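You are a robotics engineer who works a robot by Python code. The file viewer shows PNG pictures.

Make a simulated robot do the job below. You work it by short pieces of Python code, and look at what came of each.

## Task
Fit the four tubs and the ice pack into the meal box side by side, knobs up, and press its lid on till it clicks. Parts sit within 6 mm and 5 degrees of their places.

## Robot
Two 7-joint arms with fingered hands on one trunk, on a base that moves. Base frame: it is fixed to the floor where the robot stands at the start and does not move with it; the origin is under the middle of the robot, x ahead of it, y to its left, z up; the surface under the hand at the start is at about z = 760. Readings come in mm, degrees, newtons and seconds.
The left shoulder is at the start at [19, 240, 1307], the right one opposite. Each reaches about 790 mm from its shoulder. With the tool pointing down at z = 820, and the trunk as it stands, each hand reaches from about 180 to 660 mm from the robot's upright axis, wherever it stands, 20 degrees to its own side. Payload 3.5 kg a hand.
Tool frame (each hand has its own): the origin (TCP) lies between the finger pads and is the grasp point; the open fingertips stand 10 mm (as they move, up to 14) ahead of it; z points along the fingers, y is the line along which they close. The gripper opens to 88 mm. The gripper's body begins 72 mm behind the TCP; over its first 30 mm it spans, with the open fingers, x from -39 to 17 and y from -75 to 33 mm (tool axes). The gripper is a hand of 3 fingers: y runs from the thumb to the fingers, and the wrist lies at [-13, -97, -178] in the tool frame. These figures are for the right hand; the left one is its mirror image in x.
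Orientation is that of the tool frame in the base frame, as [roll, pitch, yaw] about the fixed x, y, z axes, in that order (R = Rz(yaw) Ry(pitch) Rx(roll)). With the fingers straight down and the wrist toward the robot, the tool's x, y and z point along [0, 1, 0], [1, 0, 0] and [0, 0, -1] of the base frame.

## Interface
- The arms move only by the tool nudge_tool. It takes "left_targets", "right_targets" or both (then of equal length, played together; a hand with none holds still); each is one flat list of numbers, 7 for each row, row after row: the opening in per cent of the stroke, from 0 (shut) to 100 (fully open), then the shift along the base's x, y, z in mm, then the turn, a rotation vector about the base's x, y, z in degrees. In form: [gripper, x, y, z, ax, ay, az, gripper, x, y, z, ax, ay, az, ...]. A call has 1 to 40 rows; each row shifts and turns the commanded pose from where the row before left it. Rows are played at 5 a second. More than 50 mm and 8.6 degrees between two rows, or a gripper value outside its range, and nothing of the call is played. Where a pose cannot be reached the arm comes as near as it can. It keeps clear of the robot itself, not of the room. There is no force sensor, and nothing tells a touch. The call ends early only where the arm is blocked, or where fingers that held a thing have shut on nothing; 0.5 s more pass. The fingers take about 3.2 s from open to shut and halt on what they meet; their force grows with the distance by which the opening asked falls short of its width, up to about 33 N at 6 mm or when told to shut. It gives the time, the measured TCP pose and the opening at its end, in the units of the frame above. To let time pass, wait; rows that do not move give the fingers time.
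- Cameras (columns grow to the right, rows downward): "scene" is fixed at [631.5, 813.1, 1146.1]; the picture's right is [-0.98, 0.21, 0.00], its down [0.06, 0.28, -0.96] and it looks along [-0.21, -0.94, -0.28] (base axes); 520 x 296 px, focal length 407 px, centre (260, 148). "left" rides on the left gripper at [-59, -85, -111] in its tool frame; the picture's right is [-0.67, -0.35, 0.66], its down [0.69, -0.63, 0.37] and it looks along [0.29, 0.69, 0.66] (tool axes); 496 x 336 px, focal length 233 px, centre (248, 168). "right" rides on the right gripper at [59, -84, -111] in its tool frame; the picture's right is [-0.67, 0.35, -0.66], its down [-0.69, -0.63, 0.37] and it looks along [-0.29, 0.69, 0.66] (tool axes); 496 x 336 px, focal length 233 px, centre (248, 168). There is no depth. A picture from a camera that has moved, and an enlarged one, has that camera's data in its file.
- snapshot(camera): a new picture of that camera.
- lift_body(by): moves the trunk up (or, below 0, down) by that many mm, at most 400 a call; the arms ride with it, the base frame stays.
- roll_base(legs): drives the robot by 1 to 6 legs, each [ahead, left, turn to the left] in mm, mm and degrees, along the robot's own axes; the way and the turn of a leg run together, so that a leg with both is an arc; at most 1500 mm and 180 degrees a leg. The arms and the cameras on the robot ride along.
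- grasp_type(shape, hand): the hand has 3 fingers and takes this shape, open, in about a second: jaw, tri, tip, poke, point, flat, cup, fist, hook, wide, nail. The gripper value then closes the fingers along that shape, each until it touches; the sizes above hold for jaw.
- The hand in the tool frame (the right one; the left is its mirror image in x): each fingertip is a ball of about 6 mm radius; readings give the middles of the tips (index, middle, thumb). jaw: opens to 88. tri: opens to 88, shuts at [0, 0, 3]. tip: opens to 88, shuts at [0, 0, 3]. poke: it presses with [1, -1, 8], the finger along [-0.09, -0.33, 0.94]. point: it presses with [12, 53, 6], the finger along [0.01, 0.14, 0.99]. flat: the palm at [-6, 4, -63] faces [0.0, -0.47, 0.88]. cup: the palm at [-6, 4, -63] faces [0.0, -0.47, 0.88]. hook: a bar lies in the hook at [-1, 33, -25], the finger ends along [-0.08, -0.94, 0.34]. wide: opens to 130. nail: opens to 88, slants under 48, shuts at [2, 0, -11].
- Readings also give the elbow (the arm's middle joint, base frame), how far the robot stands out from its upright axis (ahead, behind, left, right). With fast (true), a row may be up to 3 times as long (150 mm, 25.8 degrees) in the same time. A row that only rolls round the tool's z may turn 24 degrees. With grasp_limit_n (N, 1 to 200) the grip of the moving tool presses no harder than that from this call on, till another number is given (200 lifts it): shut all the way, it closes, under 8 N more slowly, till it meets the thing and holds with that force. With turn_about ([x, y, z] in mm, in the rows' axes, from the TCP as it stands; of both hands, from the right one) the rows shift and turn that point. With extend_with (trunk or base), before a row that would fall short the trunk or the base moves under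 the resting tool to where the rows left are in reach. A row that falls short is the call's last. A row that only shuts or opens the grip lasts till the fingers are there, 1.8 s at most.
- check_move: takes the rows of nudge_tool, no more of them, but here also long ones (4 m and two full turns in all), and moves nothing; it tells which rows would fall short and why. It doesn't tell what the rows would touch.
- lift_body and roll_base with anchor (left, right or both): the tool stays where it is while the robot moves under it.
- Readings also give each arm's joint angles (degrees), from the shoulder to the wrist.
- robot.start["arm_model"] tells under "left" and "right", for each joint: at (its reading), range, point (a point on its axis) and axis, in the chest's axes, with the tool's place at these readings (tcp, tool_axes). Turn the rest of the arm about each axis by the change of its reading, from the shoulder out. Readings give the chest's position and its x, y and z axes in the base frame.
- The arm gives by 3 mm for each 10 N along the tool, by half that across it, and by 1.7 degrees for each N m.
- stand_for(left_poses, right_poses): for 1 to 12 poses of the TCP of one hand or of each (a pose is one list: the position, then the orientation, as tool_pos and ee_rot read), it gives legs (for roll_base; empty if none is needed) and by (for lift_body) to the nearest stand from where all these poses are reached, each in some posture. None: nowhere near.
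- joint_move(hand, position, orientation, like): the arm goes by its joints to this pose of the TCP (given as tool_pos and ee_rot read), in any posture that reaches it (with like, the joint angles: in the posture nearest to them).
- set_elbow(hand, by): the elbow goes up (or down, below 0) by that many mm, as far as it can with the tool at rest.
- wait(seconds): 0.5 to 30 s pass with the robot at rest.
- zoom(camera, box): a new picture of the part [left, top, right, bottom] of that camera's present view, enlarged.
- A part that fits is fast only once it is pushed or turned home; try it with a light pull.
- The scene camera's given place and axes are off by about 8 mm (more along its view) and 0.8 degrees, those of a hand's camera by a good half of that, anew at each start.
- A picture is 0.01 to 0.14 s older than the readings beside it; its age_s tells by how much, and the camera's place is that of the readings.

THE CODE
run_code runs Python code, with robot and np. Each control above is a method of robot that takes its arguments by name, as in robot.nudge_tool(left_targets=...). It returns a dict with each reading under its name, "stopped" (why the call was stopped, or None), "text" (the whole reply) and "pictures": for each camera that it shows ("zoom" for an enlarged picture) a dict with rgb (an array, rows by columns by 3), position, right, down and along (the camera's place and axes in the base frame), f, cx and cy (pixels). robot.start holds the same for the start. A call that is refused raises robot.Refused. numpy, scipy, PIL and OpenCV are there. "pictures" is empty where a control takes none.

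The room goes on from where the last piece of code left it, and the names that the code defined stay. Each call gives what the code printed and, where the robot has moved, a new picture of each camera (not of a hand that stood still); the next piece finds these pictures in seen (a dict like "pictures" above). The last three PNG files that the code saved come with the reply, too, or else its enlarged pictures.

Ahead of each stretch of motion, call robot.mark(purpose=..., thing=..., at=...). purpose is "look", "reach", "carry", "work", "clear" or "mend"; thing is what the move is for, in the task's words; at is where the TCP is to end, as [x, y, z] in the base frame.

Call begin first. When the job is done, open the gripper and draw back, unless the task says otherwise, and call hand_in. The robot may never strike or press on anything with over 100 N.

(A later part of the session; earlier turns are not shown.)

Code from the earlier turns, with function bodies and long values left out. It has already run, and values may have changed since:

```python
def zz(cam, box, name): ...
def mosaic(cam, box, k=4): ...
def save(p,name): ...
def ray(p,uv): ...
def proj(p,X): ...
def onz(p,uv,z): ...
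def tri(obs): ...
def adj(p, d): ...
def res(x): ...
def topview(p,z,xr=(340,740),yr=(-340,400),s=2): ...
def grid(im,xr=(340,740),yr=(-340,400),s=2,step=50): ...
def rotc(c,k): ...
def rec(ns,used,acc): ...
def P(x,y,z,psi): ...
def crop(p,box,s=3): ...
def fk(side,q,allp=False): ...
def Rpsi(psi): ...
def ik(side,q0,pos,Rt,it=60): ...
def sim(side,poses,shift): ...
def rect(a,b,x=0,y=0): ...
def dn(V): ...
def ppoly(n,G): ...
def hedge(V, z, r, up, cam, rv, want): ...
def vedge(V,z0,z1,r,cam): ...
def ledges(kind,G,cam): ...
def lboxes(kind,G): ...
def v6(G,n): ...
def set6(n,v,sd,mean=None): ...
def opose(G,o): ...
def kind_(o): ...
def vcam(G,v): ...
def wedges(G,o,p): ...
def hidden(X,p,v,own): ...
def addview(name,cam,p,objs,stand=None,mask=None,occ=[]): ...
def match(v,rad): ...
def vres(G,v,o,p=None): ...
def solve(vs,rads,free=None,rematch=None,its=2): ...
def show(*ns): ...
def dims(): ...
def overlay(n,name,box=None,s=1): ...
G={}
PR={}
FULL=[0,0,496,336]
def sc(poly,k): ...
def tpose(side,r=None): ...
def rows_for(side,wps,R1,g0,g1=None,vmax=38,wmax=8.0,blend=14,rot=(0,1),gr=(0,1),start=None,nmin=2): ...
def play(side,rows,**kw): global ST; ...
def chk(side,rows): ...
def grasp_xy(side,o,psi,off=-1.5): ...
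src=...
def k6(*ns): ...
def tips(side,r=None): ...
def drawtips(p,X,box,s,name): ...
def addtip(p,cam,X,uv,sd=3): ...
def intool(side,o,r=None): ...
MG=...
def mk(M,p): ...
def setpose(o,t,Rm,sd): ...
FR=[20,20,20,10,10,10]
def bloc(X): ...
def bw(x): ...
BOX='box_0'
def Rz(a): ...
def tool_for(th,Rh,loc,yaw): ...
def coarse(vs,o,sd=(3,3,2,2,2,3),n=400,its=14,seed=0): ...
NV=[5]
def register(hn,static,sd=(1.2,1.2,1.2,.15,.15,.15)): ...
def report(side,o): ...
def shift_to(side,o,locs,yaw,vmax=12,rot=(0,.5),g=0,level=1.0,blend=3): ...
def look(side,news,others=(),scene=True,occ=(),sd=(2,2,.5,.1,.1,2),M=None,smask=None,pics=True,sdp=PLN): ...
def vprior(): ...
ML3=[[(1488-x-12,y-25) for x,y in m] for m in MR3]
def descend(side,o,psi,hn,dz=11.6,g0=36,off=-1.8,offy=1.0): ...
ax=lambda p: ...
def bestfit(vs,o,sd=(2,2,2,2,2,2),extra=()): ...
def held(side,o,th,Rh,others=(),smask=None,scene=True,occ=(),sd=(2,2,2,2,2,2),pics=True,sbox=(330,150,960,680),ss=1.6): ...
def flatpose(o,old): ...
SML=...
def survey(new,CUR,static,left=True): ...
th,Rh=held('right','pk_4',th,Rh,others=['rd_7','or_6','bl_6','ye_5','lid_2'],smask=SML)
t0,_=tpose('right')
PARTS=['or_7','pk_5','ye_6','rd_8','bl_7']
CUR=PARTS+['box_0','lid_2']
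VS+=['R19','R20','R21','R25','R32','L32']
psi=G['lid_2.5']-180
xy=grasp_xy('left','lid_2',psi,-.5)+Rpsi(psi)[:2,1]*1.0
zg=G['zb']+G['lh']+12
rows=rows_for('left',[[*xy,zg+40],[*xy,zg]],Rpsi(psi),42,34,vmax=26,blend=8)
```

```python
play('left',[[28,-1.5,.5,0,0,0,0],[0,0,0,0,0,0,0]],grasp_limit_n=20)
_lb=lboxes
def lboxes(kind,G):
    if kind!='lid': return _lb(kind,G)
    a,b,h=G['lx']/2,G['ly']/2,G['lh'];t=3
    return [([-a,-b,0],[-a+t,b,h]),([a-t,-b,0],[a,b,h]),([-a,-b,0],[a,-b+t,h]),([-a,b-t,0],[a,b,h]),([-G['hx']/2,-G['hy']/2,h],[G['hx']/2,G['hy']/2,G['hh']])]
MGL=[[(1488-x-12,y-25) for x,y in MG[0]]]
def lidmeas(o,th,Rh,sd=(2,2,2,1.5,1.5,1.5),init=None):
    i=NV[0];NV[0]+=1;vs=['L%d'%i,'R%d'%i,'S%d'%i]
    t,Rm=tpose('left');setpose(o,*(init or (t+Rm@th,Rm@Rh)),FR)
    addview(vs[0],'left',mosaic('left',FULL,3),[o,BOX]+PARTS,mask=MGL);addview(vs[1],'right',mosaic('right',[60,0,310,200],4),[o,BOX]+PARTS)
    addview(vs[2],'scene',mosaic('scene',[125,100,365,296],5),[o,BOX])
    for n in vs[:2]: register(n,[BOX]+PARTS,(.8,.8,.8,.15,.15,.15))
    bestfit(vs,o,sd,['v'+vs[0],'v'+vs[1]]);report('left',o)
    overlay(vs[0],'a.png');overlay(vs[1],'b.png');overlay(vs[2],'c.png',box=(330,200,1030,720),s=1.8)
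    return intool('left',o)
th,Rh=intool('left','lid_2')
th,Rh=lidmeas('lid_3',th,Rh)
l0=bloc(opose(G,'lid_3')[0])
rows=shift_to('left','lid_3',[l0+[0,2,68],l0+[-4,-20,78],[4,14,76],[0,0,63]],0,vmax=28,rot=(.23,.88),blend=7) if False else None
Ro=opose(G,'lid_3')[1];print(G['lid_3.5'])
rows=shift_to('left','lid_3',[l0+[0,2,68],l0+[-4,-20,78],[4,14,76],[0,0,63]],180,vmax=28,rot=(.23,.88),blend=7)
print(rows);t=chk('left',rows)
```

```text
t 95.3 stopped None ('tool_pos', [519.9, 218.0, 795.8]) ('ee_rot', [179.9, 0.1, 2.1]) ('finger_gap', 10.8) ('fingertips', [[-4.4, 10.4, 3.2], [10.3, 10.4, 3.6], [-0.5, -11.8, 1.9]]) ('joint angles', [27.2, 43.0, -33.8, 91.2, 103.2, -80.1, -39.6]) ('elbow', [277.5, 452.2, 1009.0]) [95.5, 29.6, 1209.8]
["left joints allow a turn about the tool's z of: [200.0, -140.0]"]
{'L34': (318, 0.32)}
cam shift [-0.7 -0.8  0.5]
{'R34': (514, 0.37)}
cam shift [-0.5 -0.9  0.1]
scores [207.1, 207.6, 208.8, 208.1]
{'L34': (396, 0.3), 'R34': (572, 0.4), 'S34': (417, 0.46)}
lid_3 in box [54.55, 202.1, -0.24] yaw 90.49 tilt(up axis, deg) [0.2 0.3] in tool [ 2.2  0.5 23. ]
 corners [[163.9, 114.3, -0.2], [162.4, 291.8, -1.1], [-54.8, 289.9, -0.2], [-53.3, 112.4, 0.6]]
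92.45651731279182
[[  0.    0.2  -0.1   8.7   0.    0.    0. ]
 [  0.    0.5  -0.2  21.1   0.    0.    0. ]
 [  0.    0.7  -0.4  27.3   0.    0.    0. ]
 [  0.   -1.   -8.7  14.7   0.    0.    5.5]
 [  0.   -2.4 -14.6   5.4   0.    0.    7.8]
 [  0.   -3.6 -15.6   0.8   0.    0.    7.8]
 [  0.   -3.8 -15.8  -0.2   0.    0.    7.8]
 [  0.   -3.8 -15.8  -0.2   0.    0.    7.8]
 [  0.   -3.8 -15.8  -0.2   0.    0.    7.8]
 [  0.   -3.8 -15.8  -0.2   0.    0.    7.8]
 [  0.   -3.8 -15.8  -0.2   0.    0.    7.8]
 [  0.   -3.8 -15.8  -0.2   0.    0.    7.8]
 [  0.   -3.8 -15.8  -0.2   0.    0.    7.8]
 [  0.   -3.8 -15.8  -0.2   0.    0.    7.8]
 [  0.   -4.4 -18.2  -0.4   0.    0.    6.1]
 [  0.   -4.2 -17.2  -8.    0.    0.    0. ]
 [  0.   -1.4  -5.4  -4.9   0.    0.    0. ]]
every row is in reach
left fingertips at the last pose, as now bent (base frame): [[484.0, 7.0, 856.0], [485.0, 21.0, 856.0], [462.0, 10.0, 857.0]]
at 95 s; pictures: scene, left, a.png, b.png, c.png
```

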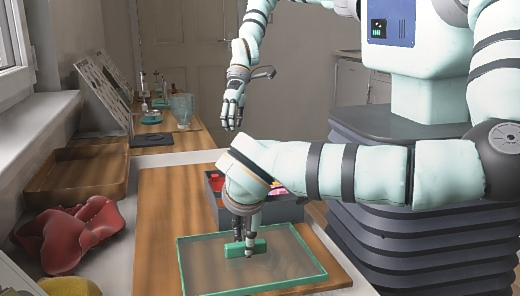

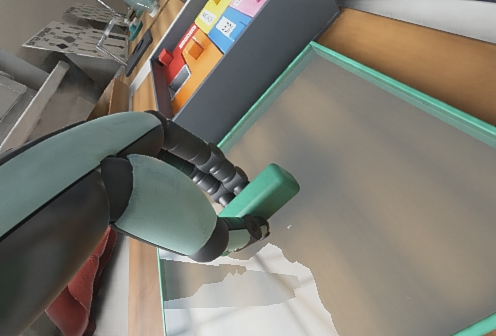

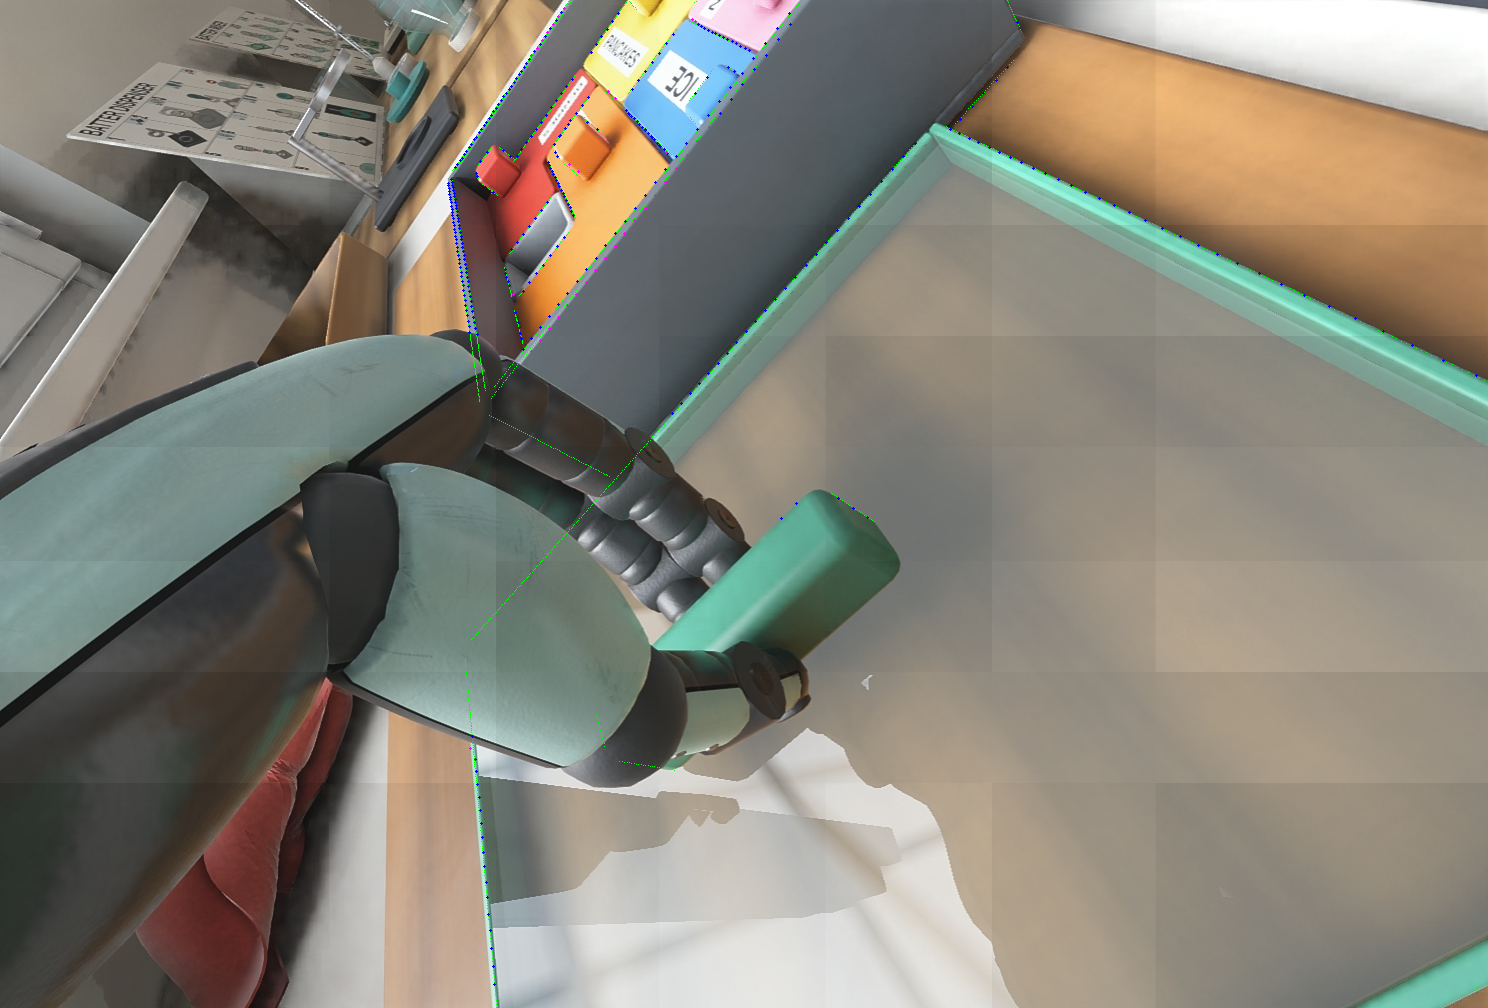

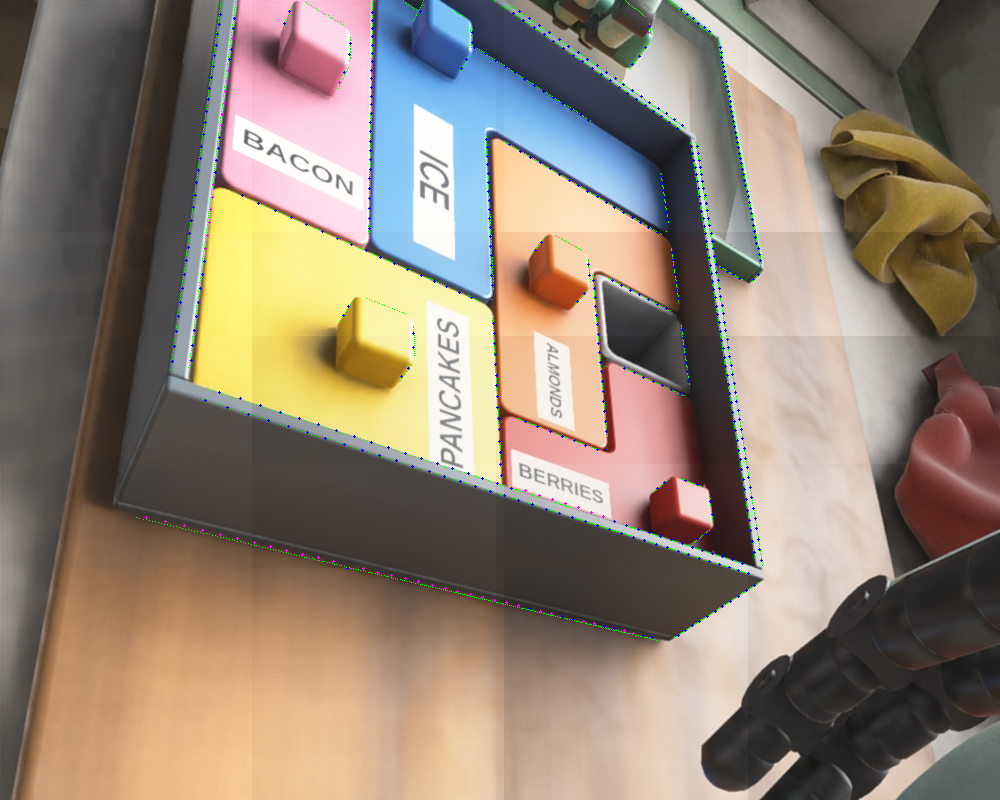

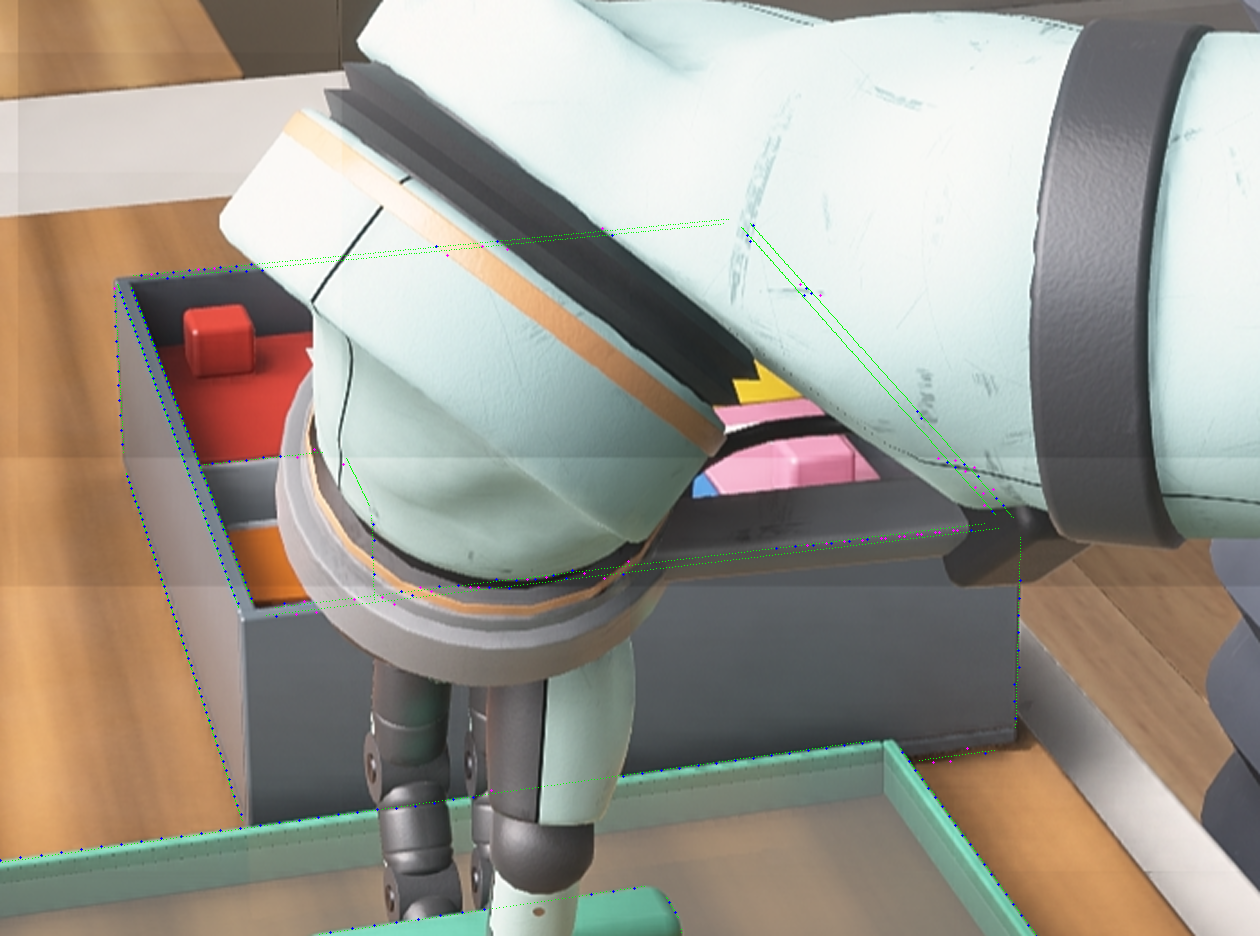

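```python
rows=shift_to('left','lid_3',[l0+[0,4,78],l0+[-4,-20,88],[4,14,82],[0,0,64]],180,vmax=28,rot=(.25,.88),blend=7)
robot.mark(purpose='carry',thing='lid',at=[float(v) for v in bw([0,-2,69])])
play('left',rows)
th,Rh=lidmeas('lid_4',th,Rh)
```

```text
t 99.6 stopped None ('tool_pos', [473.6, 9.0, 858.5]) ('ee_rot', [-179.6, 0.2, 91.6]) ('finger_gap', 10.3) ('fingertips', [[-4.4, 10.4, 3.2], [10.3, 10.4, 3.6], [0.6, -12.1, 1.7]]) ('joint angles', [25.5, 4.8, -51.3, 110.9, 30.8, -124.5, 100.8]) ('elbow', [259.9, 258.9, 931.6]) [96.1, 28.7, 1210.0]
["left joints allow a turn about the tool's z of: [320.0, -10.0]"]
{'L35': (299, 0.71)}
cam shift [-0.  -0.1  0.4]
{'R35': (285, 0.8)}
cam shift [0.1 0.6 0.3]
scores [206.7, 319.0, 318.2, 318.2]
{'L35': (372, 0.53), 'R35': (463, 0.54), 'S35': (509, 0.4)}
lid_4 in box [-2.45, -2.2, 64.17] yaw -180.11 tilt(up axis, deg) [1.2 0.4] in tool [ 2.5 -1.3 21.3]
 corners [[86.5, 106.3, 61.6], [-91.0, 106.6, 65.2], [-91.4, -110.7, 66.7], [86.1, -111.0, 63.1]]
at 100 s; pictures: scene, left, a.png, b.png, c.png
```

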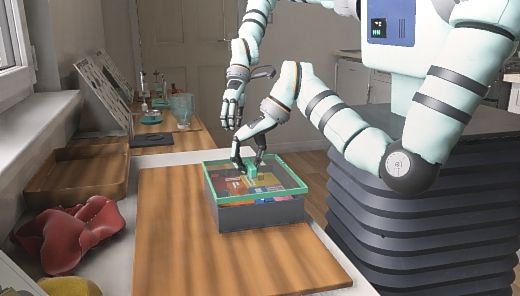

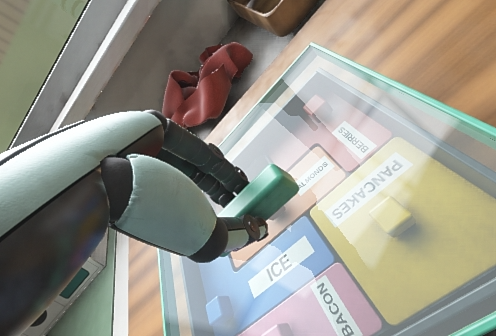

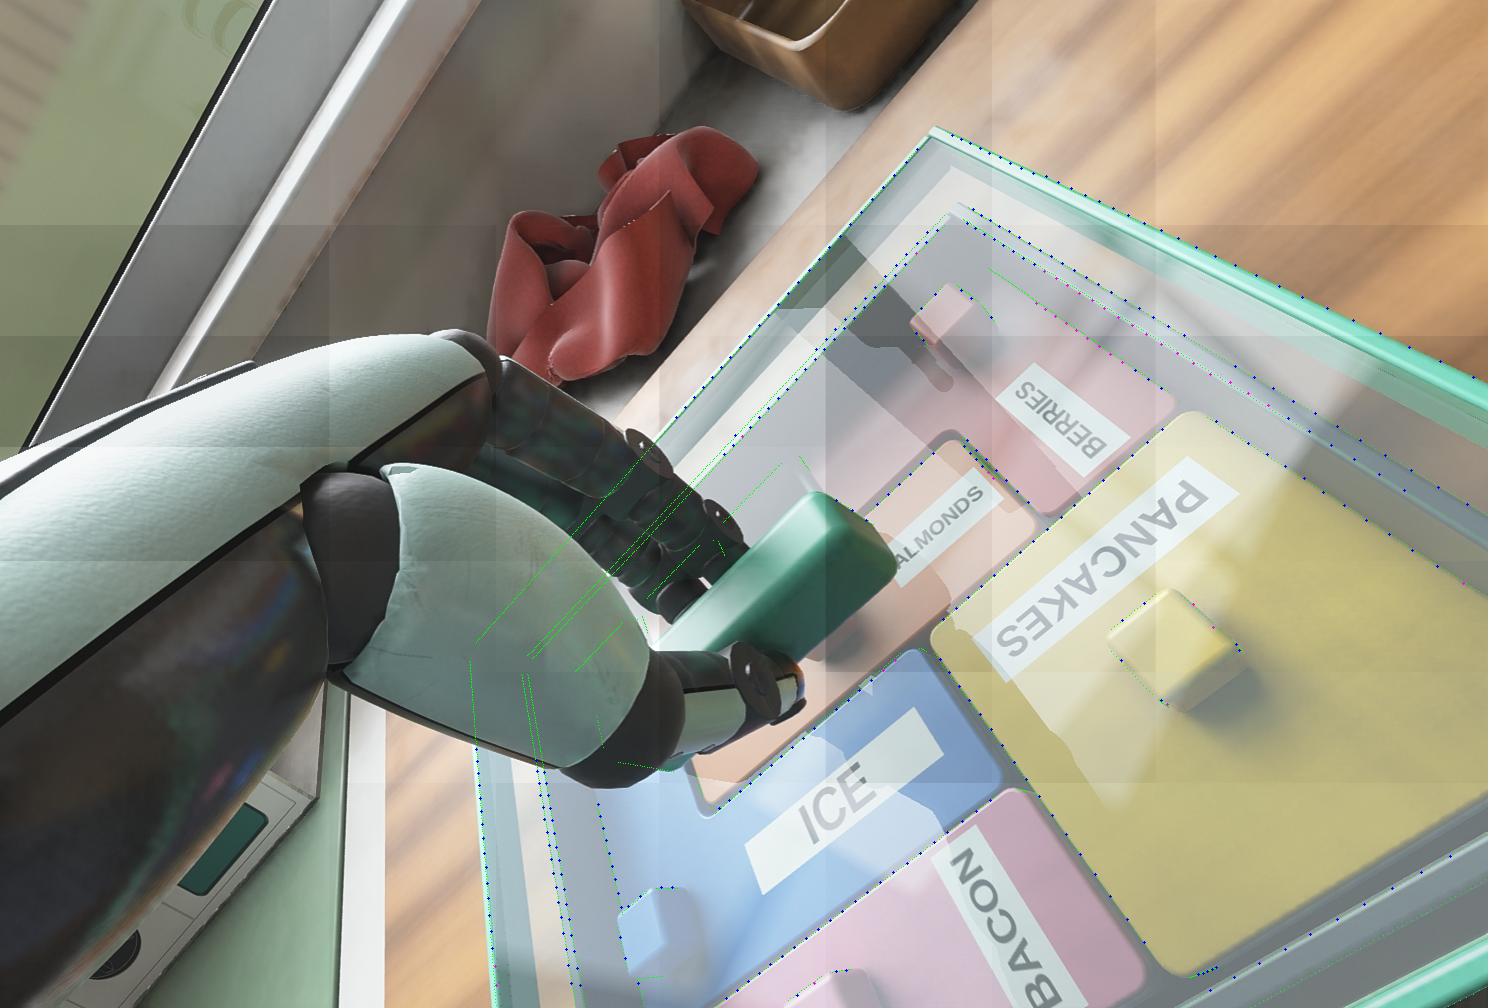

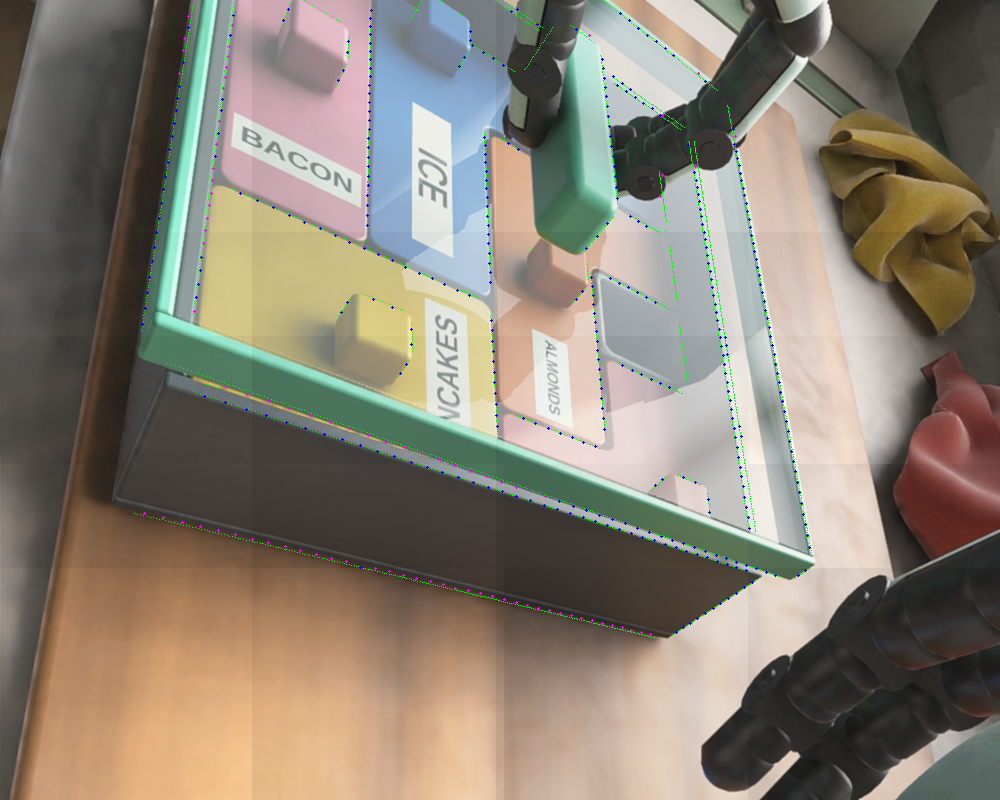

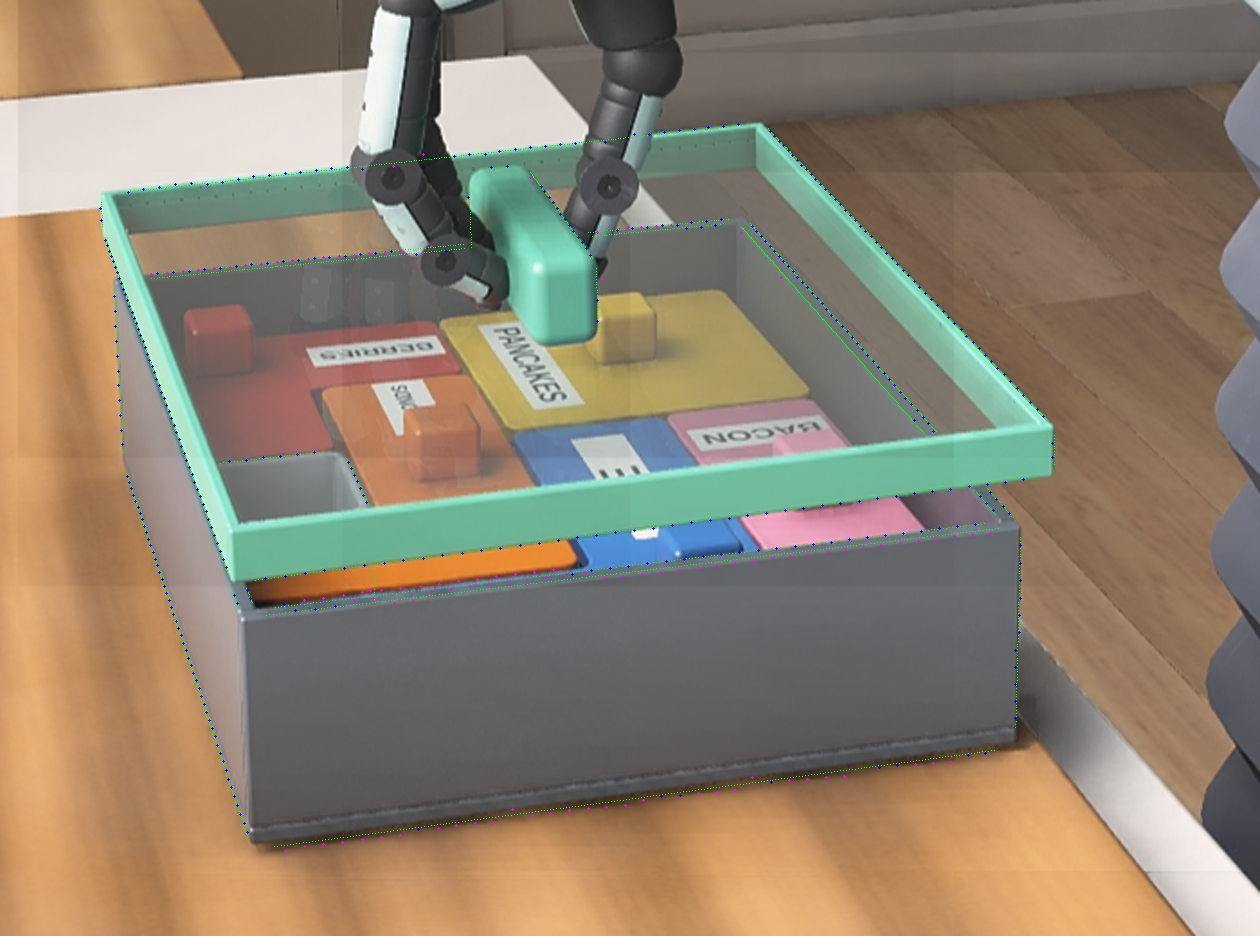

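```python
_lb2=lboxes
src=src.replace("hedge(O,0,.8,-1,cam,4,1)","hedge(O,G['bz'],.8,-1,cam,4,1)").replace("'box':['bx',","'box':['bz','bx',")
exec(src);lboxes=_lb2;G['bz']=1.0;PR['bz']=(1,1)
VS+=['L35','R35','S35','R29','S29'];vprior();solve(VS,[3,3]);dims();show('box_0');report('left','lid_4')
th,Rh=intool('left','lid_4')
rows=shift_to('left','lid_4',[[0,0,56]],180,vmax=4,rot=(0,.7));print(rows)
play('left',rows)
th,Rh=lidmeas('lid_5',th,Rh)
```

```text
{'S0': (1036, 0.35), 'R0': (810, 0.33), 'L0': (766, 0.27), 'R1': (604, 0.32), 'L1': (546, 0.49), 'R2': (506, 0.31), 'L2': (297, 0.33), 'S2': (670, 0.25), 'R3': (95, 0.3), 'R5': (358, 0.45), 'R6': (381, 0.43), 'R7': (320, 0.37), 'R8': (317, 0.36), 'R9': (312, 0.42), 'R10': (579, 0.32), 'L10': (473, 0.26), 'S10': (975, 0.33), 'S5': (105, 0.26), 'S6': (98, 0.31), 'L11': (510, 0.33), 'R16': (446, 0.25), 'L16': (833, 0.3), 'L12': (405, 0.35), 'L13': (401, 0.35), 'S13': (122, 0.28), 'R19': (439, 0.42), 'R20': (404, 0.37), 'R21': (402, 0.51), 'R25': (555, 0.33), 'R32': (564, 0.32), 'L32': (809, 0.3), 'L35': (376, 0.32), 'R35': (448, 0.3), 'S35': (514, 0.37), 'R29': (334, 0.35), 'S29': (118, 0.22)}
{'zb': 772.82, 'c': 40.12, 'g': 1.85, 'kw': 15.93, 'h': 29.52, 'rt': 1.1, 'rb': 0.2, 'lt': 4.73, 'rv': 3.46, 'kh': 13.92, 'kr': 2.16, 'bx': 169.28, 'by': 209.28, 'bt': 3.62, 'bh': 53.46, 'cw': 38.58, 'cx': 60.5, 'ch': 35.37, 'lx': 177.49, 'ly': 217.5, 'lh': 10.83, 'hx': 15.81, 'hy': 69.58, 'hh': 33.37, 'hr': 3.93, 'bz': 1.28}
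box_0 [474.48, 13.66, 0.0, 0.0, 0.0, 1.97] +- [0.19, 0.2, 0.0, 0.0, 0.0, 0.05]
lid_4 in box [-2.55, -2.32, 64.07] yaw -180.08 tilt(up axis, deg) [1.1 0.4] in tool [ 2.4 -1.4 21.6]
 corners [[86.3, 106.3, 61.6], [-91.1, 106.6, 65.0], [-91.4, -110.9, 66.5], [86.0, -111.2, 63.1]]
[[ 0.   0.2  0.2 -0.8  0.1 -0.2  0. ]
 [ 0.   0.5  0.6 -2.   0.1 -0.4  0. ]
 [ 0.   0.7  0.7 -2.6  0.2 -0.5  0. ]
 [ 0.   0.5  0.5 -1.9  0.  -0.   0. ]
 [ 0.   0.2  0.2 -0.7  0.  -0.   0. ]]
t 101.0 stopped None ('tool_pos', [475.8, 12.9, 851.0]) ('ee_rot', [179.5, -0.2, 91.7]) ('finger_gap', 10.3) ('fingertips', [[-4.4, 10.4, 3.2], [10.3, 10.4, 3.6], [0.6, -12.1, 1.7]]) ('joint angles', [25.6, 6.5, -52.6, 110.3, 29.2, -121.9, 100.9]) ('elbow', [265.5, 269.3, 932.2]) [96.1, 28.7, 1210.0]
["left joints allow a turn about the tool's z of: [320.0, -20.0]"]
{'L36': (251, 0.31)}
cam shift [-0.3 -0.7  0.7]
{'R36': (280, 0.24)}
cam shift [0.  0.5 0.3]
scores [269.1, 309.4, 309.6, 309.6]
{'L36': (326, 0.3), 'R36': (389, 0.25), 'S36': (442, 0.39)}
lid_5 in box [0.07, 1.89, 55.55] yaw -180.12 tilt(up axis, deg) [0.1 0. ] in tool [ 2.6 -1.4 22.6]
 corners [[89.0, 110.4, 55.3], [-88.4, 110.8, 55.6], [-88.9, -106.7, 55.8], [88.6, -107.0, 55.5]]
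at 101 s; pictures: scene, left, a.png, b.png, c.png
```

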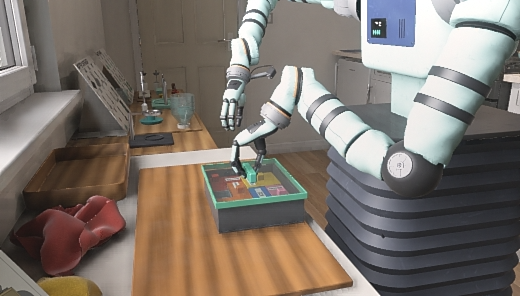

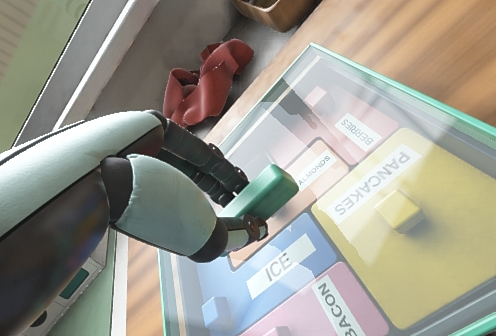

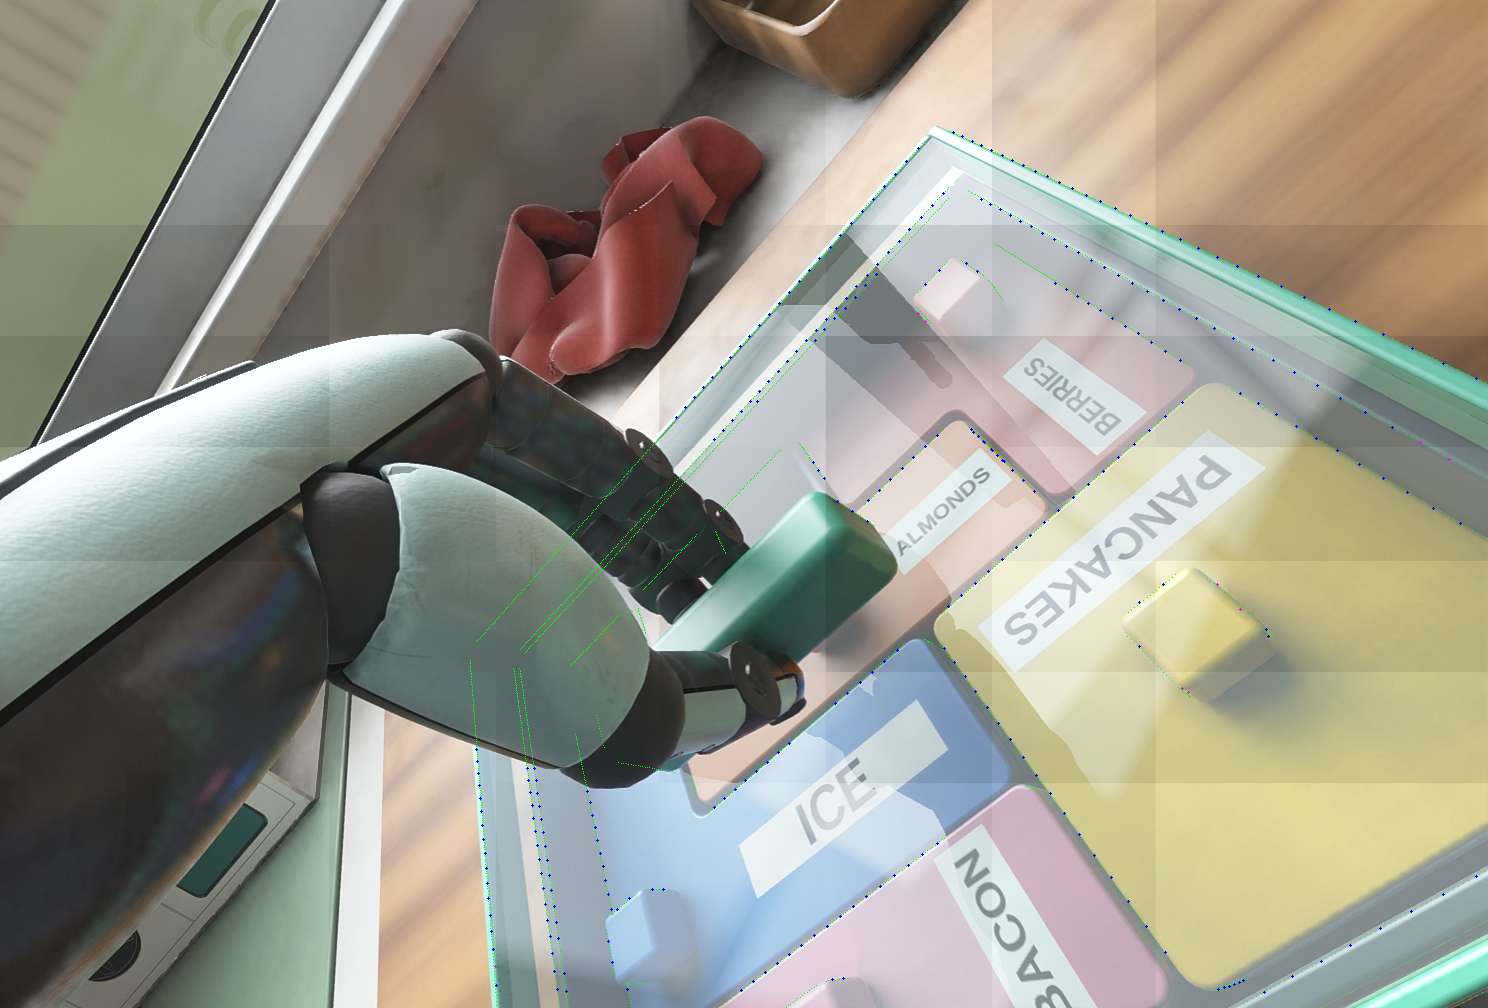

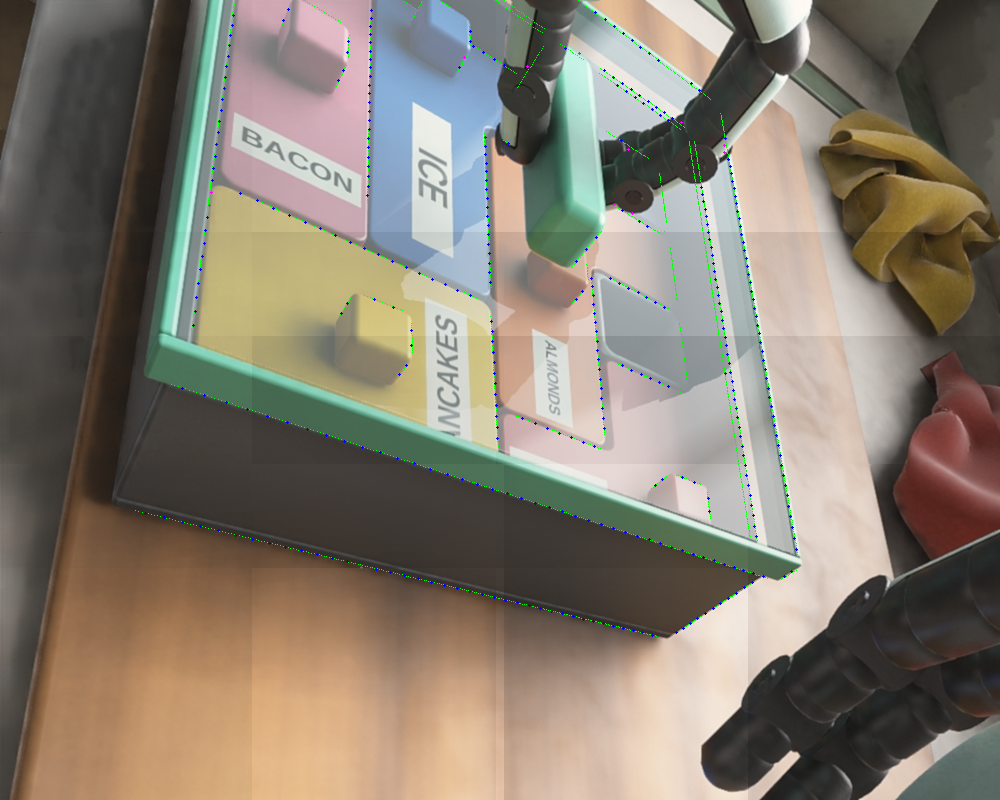

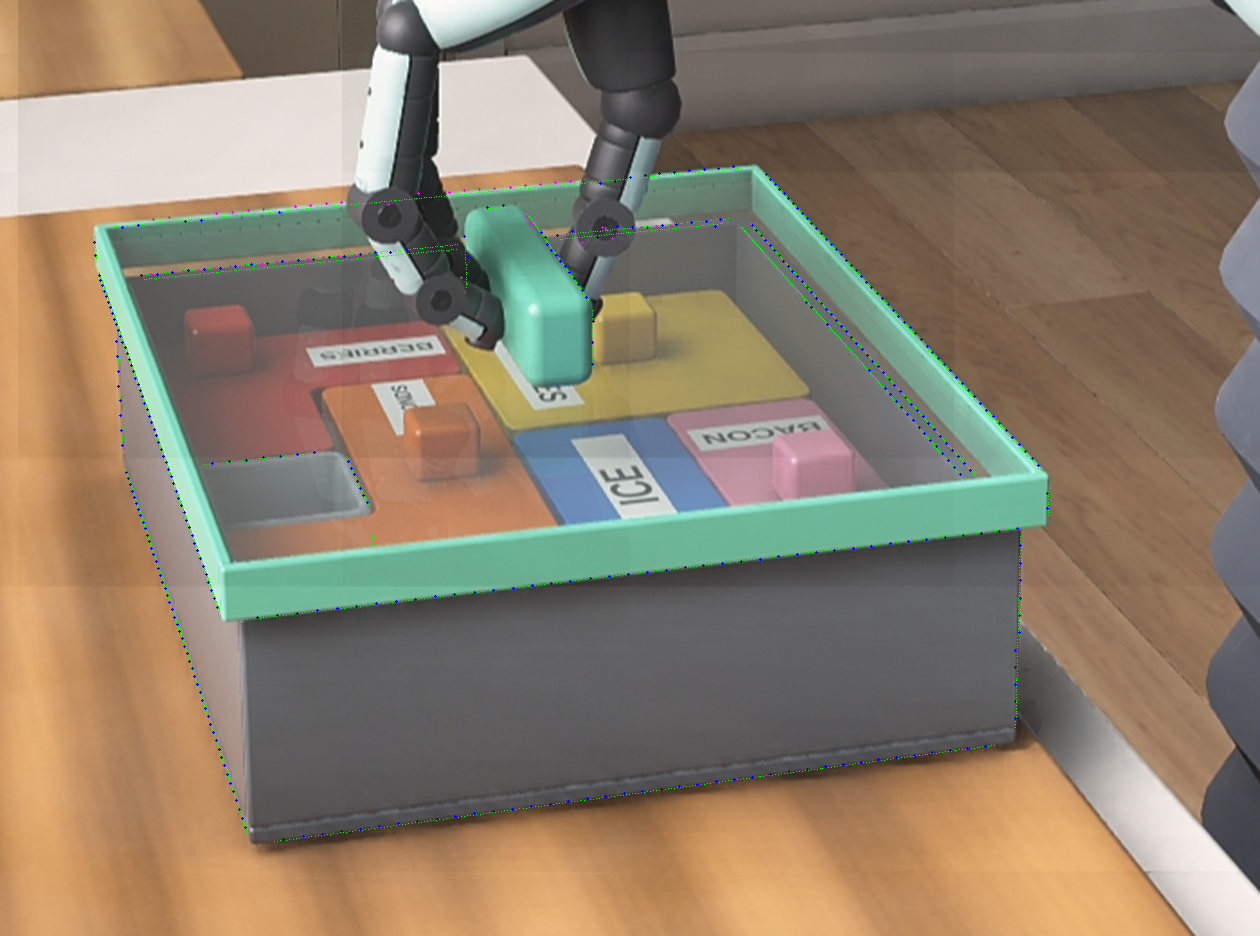

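```python
play('left',[[0,0,-1.1,-.3,0,0,.1],[0,0,-.5,-.7,0,0,0],[0,0,0,-2,0,0,0],[0,0,0,-3,0,0,0],[0,0,0,-2.5,0,0,0]])
th,Rh=lidmeas('lid_6',th,Rh)
```

```text
t 102.5 stopped None ('tool_pos', [476.6, 12.1, 843.3]) ('ee_rot', [179.5, -0.2, 91.7]) ('finger_gap', 10.3) ('fingertips', [[-4.4, 10.4, 3.2], [10.3, 10.4, 3.6], [0.6, -12.1, 1.7]]) ('joint angles', [25.7, 6.9, -53.6, 109.0, 28.1, -119.8, 101.0]) ('elbow', [263.1, 272.4, 932.2]) [96.0, 28.7, 1210.0]
["left joints allow a turn about the tool's z of: [320.0, -20.0]"]
{'L37': (259, 0.47)}
cam shift [-0.3 -0.7  0.8]
{'R37': (344, 0.26)}
cam shift [-0.   0.4  0.3]
scores [238.4, 294.9, 294.4, 295.1]
{'L37': (359, 0.47), 'R37': (454, 0.3), 'S37': (480, 0.38)}
lid_6 in box [0.12, -0.01, 46.93] yaw -180.1 tilt(up axis, deg) [0.2 0.1] in tool [ 1.5 -2.2 23.5]
 corners [[89.0, 108.6, 46.4], [-88.4, 108.9, 47.0], [-88.8, -108.6, 47.5], [88.7, -108.9, 46.9]]
at 102 s; pictures: scene, left, a.png, b.png, c.png
```

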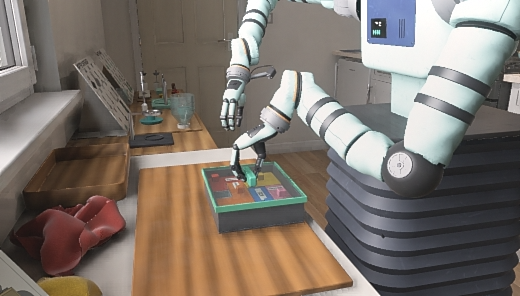

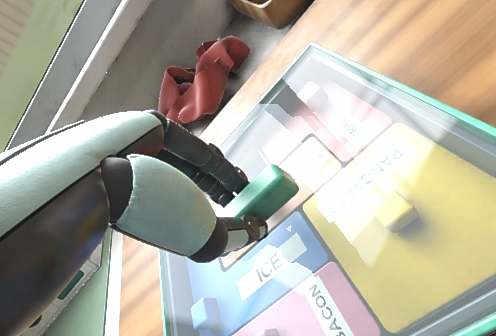

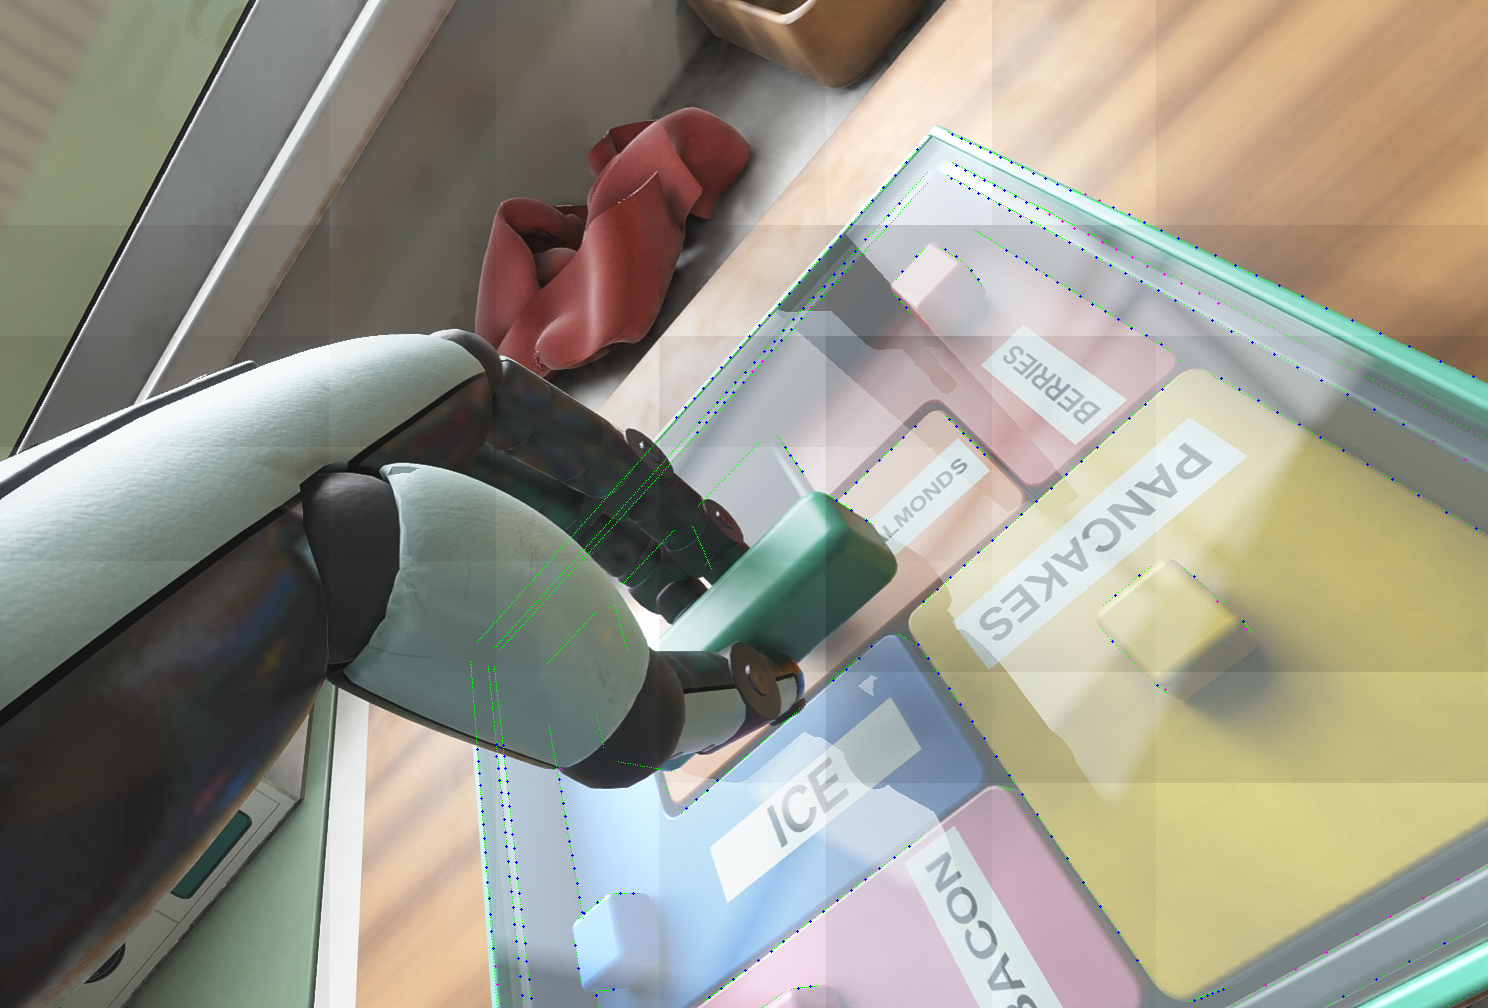

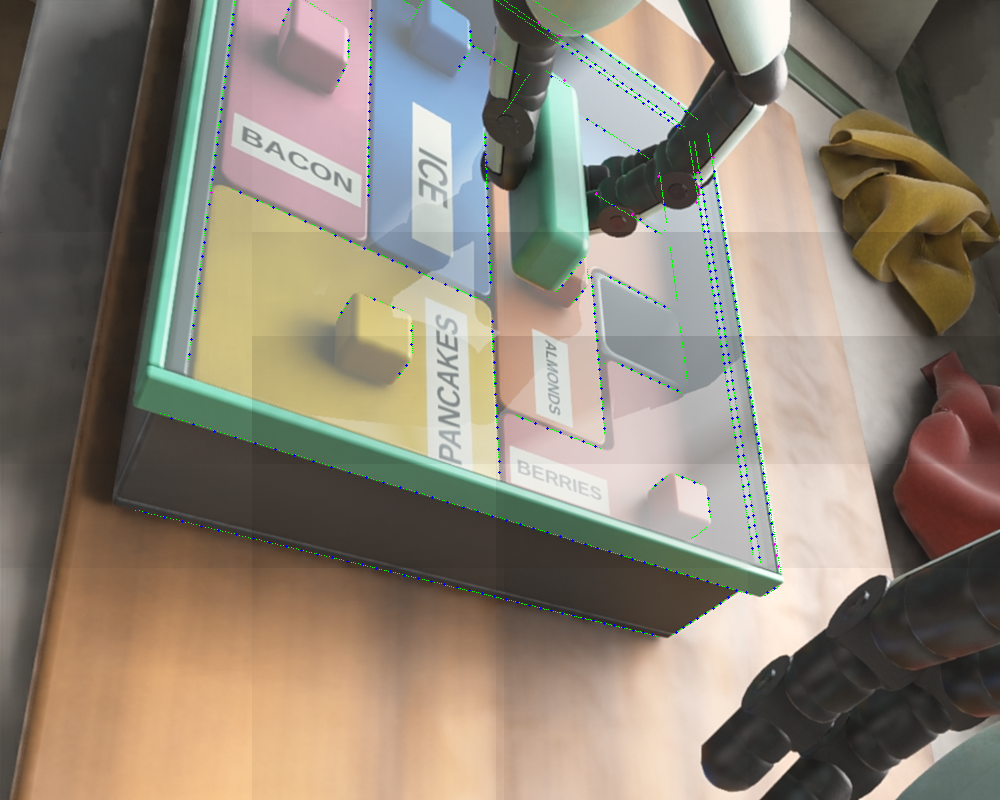

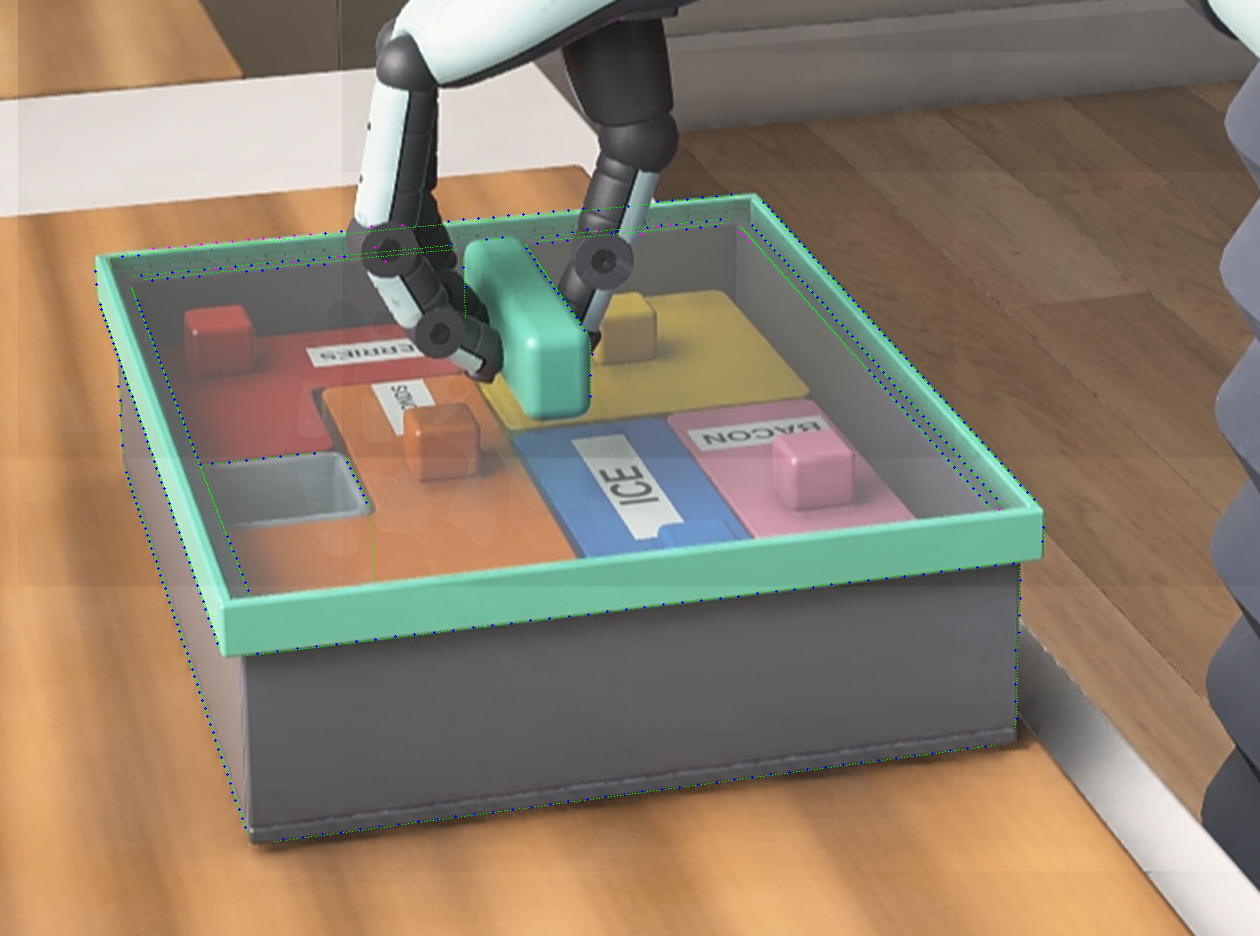

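```python
t_pre,_=tpose('left')
robot.mark(purpose='work',thing='lid',at=[float(t_pre[0]),float(t_pre[1]),float(t_pre[2]-5)])
play('left',[[0,0,0,-2.2,0,0,0]]*5+[[0,0,0,0,0,0,0]])
print(tpose('left')[0]-t_pre)
th,Rh=lidmeas('lid_7',th,Rh,init=(bw([0,0,45.8]),Rz(182)),sd=(1,1,1,.5,.5,.5))
```

```text
t 103.7 stopped None ('tool_pos', [475.4, 11.3, 840.2]) ('ee_rot', [179.2, -0.2, 91.7]) ('finger_gap', 11.0) ('fingertips', [[-4.4, 10.4, 3.2], [10.3, 10.4, 3.6], [0.6, -12.1, 1.7]]) ('joint angles', [25.8, 7.1, -53.8, 108.3, 27.6, -118.6, 100.9]) ('elbow', [263.9, 270.8, 931.6]) [93.8, 28.5, 1210.6]
["left joints allow a turn about the tool's z of: [320.0, -20.0]"]
[-1.2 -0.8 -3.1]
{'L38': (279, 0.54)}
cam shift [ 0.3 -1.7 -0.3]
{'R38': (381, 0.31)}
cam shift [-0.1 -0.7  0.2]
scores [324.5, 323.8, 324.8, 326.0]
{'L38': (354, 0.39), 'R38': (481, 0.3), 'S38': (486, 0.35)}
lid_7 in box [0.17, 0.08, 46.72] yaw -180.2 tilt(up axis, deg) [0.2 0.2] in tool [ 2.4 -1.  20.7]
 corners [[89.3, 108.5, 46.2], [-88.2, 109.1, 46.7], [-89.0, -108.4, 47.3], [88.5, -109.0, 46.8]]
at 104 s; pictures: scene, a.png, b.png, c.png
```

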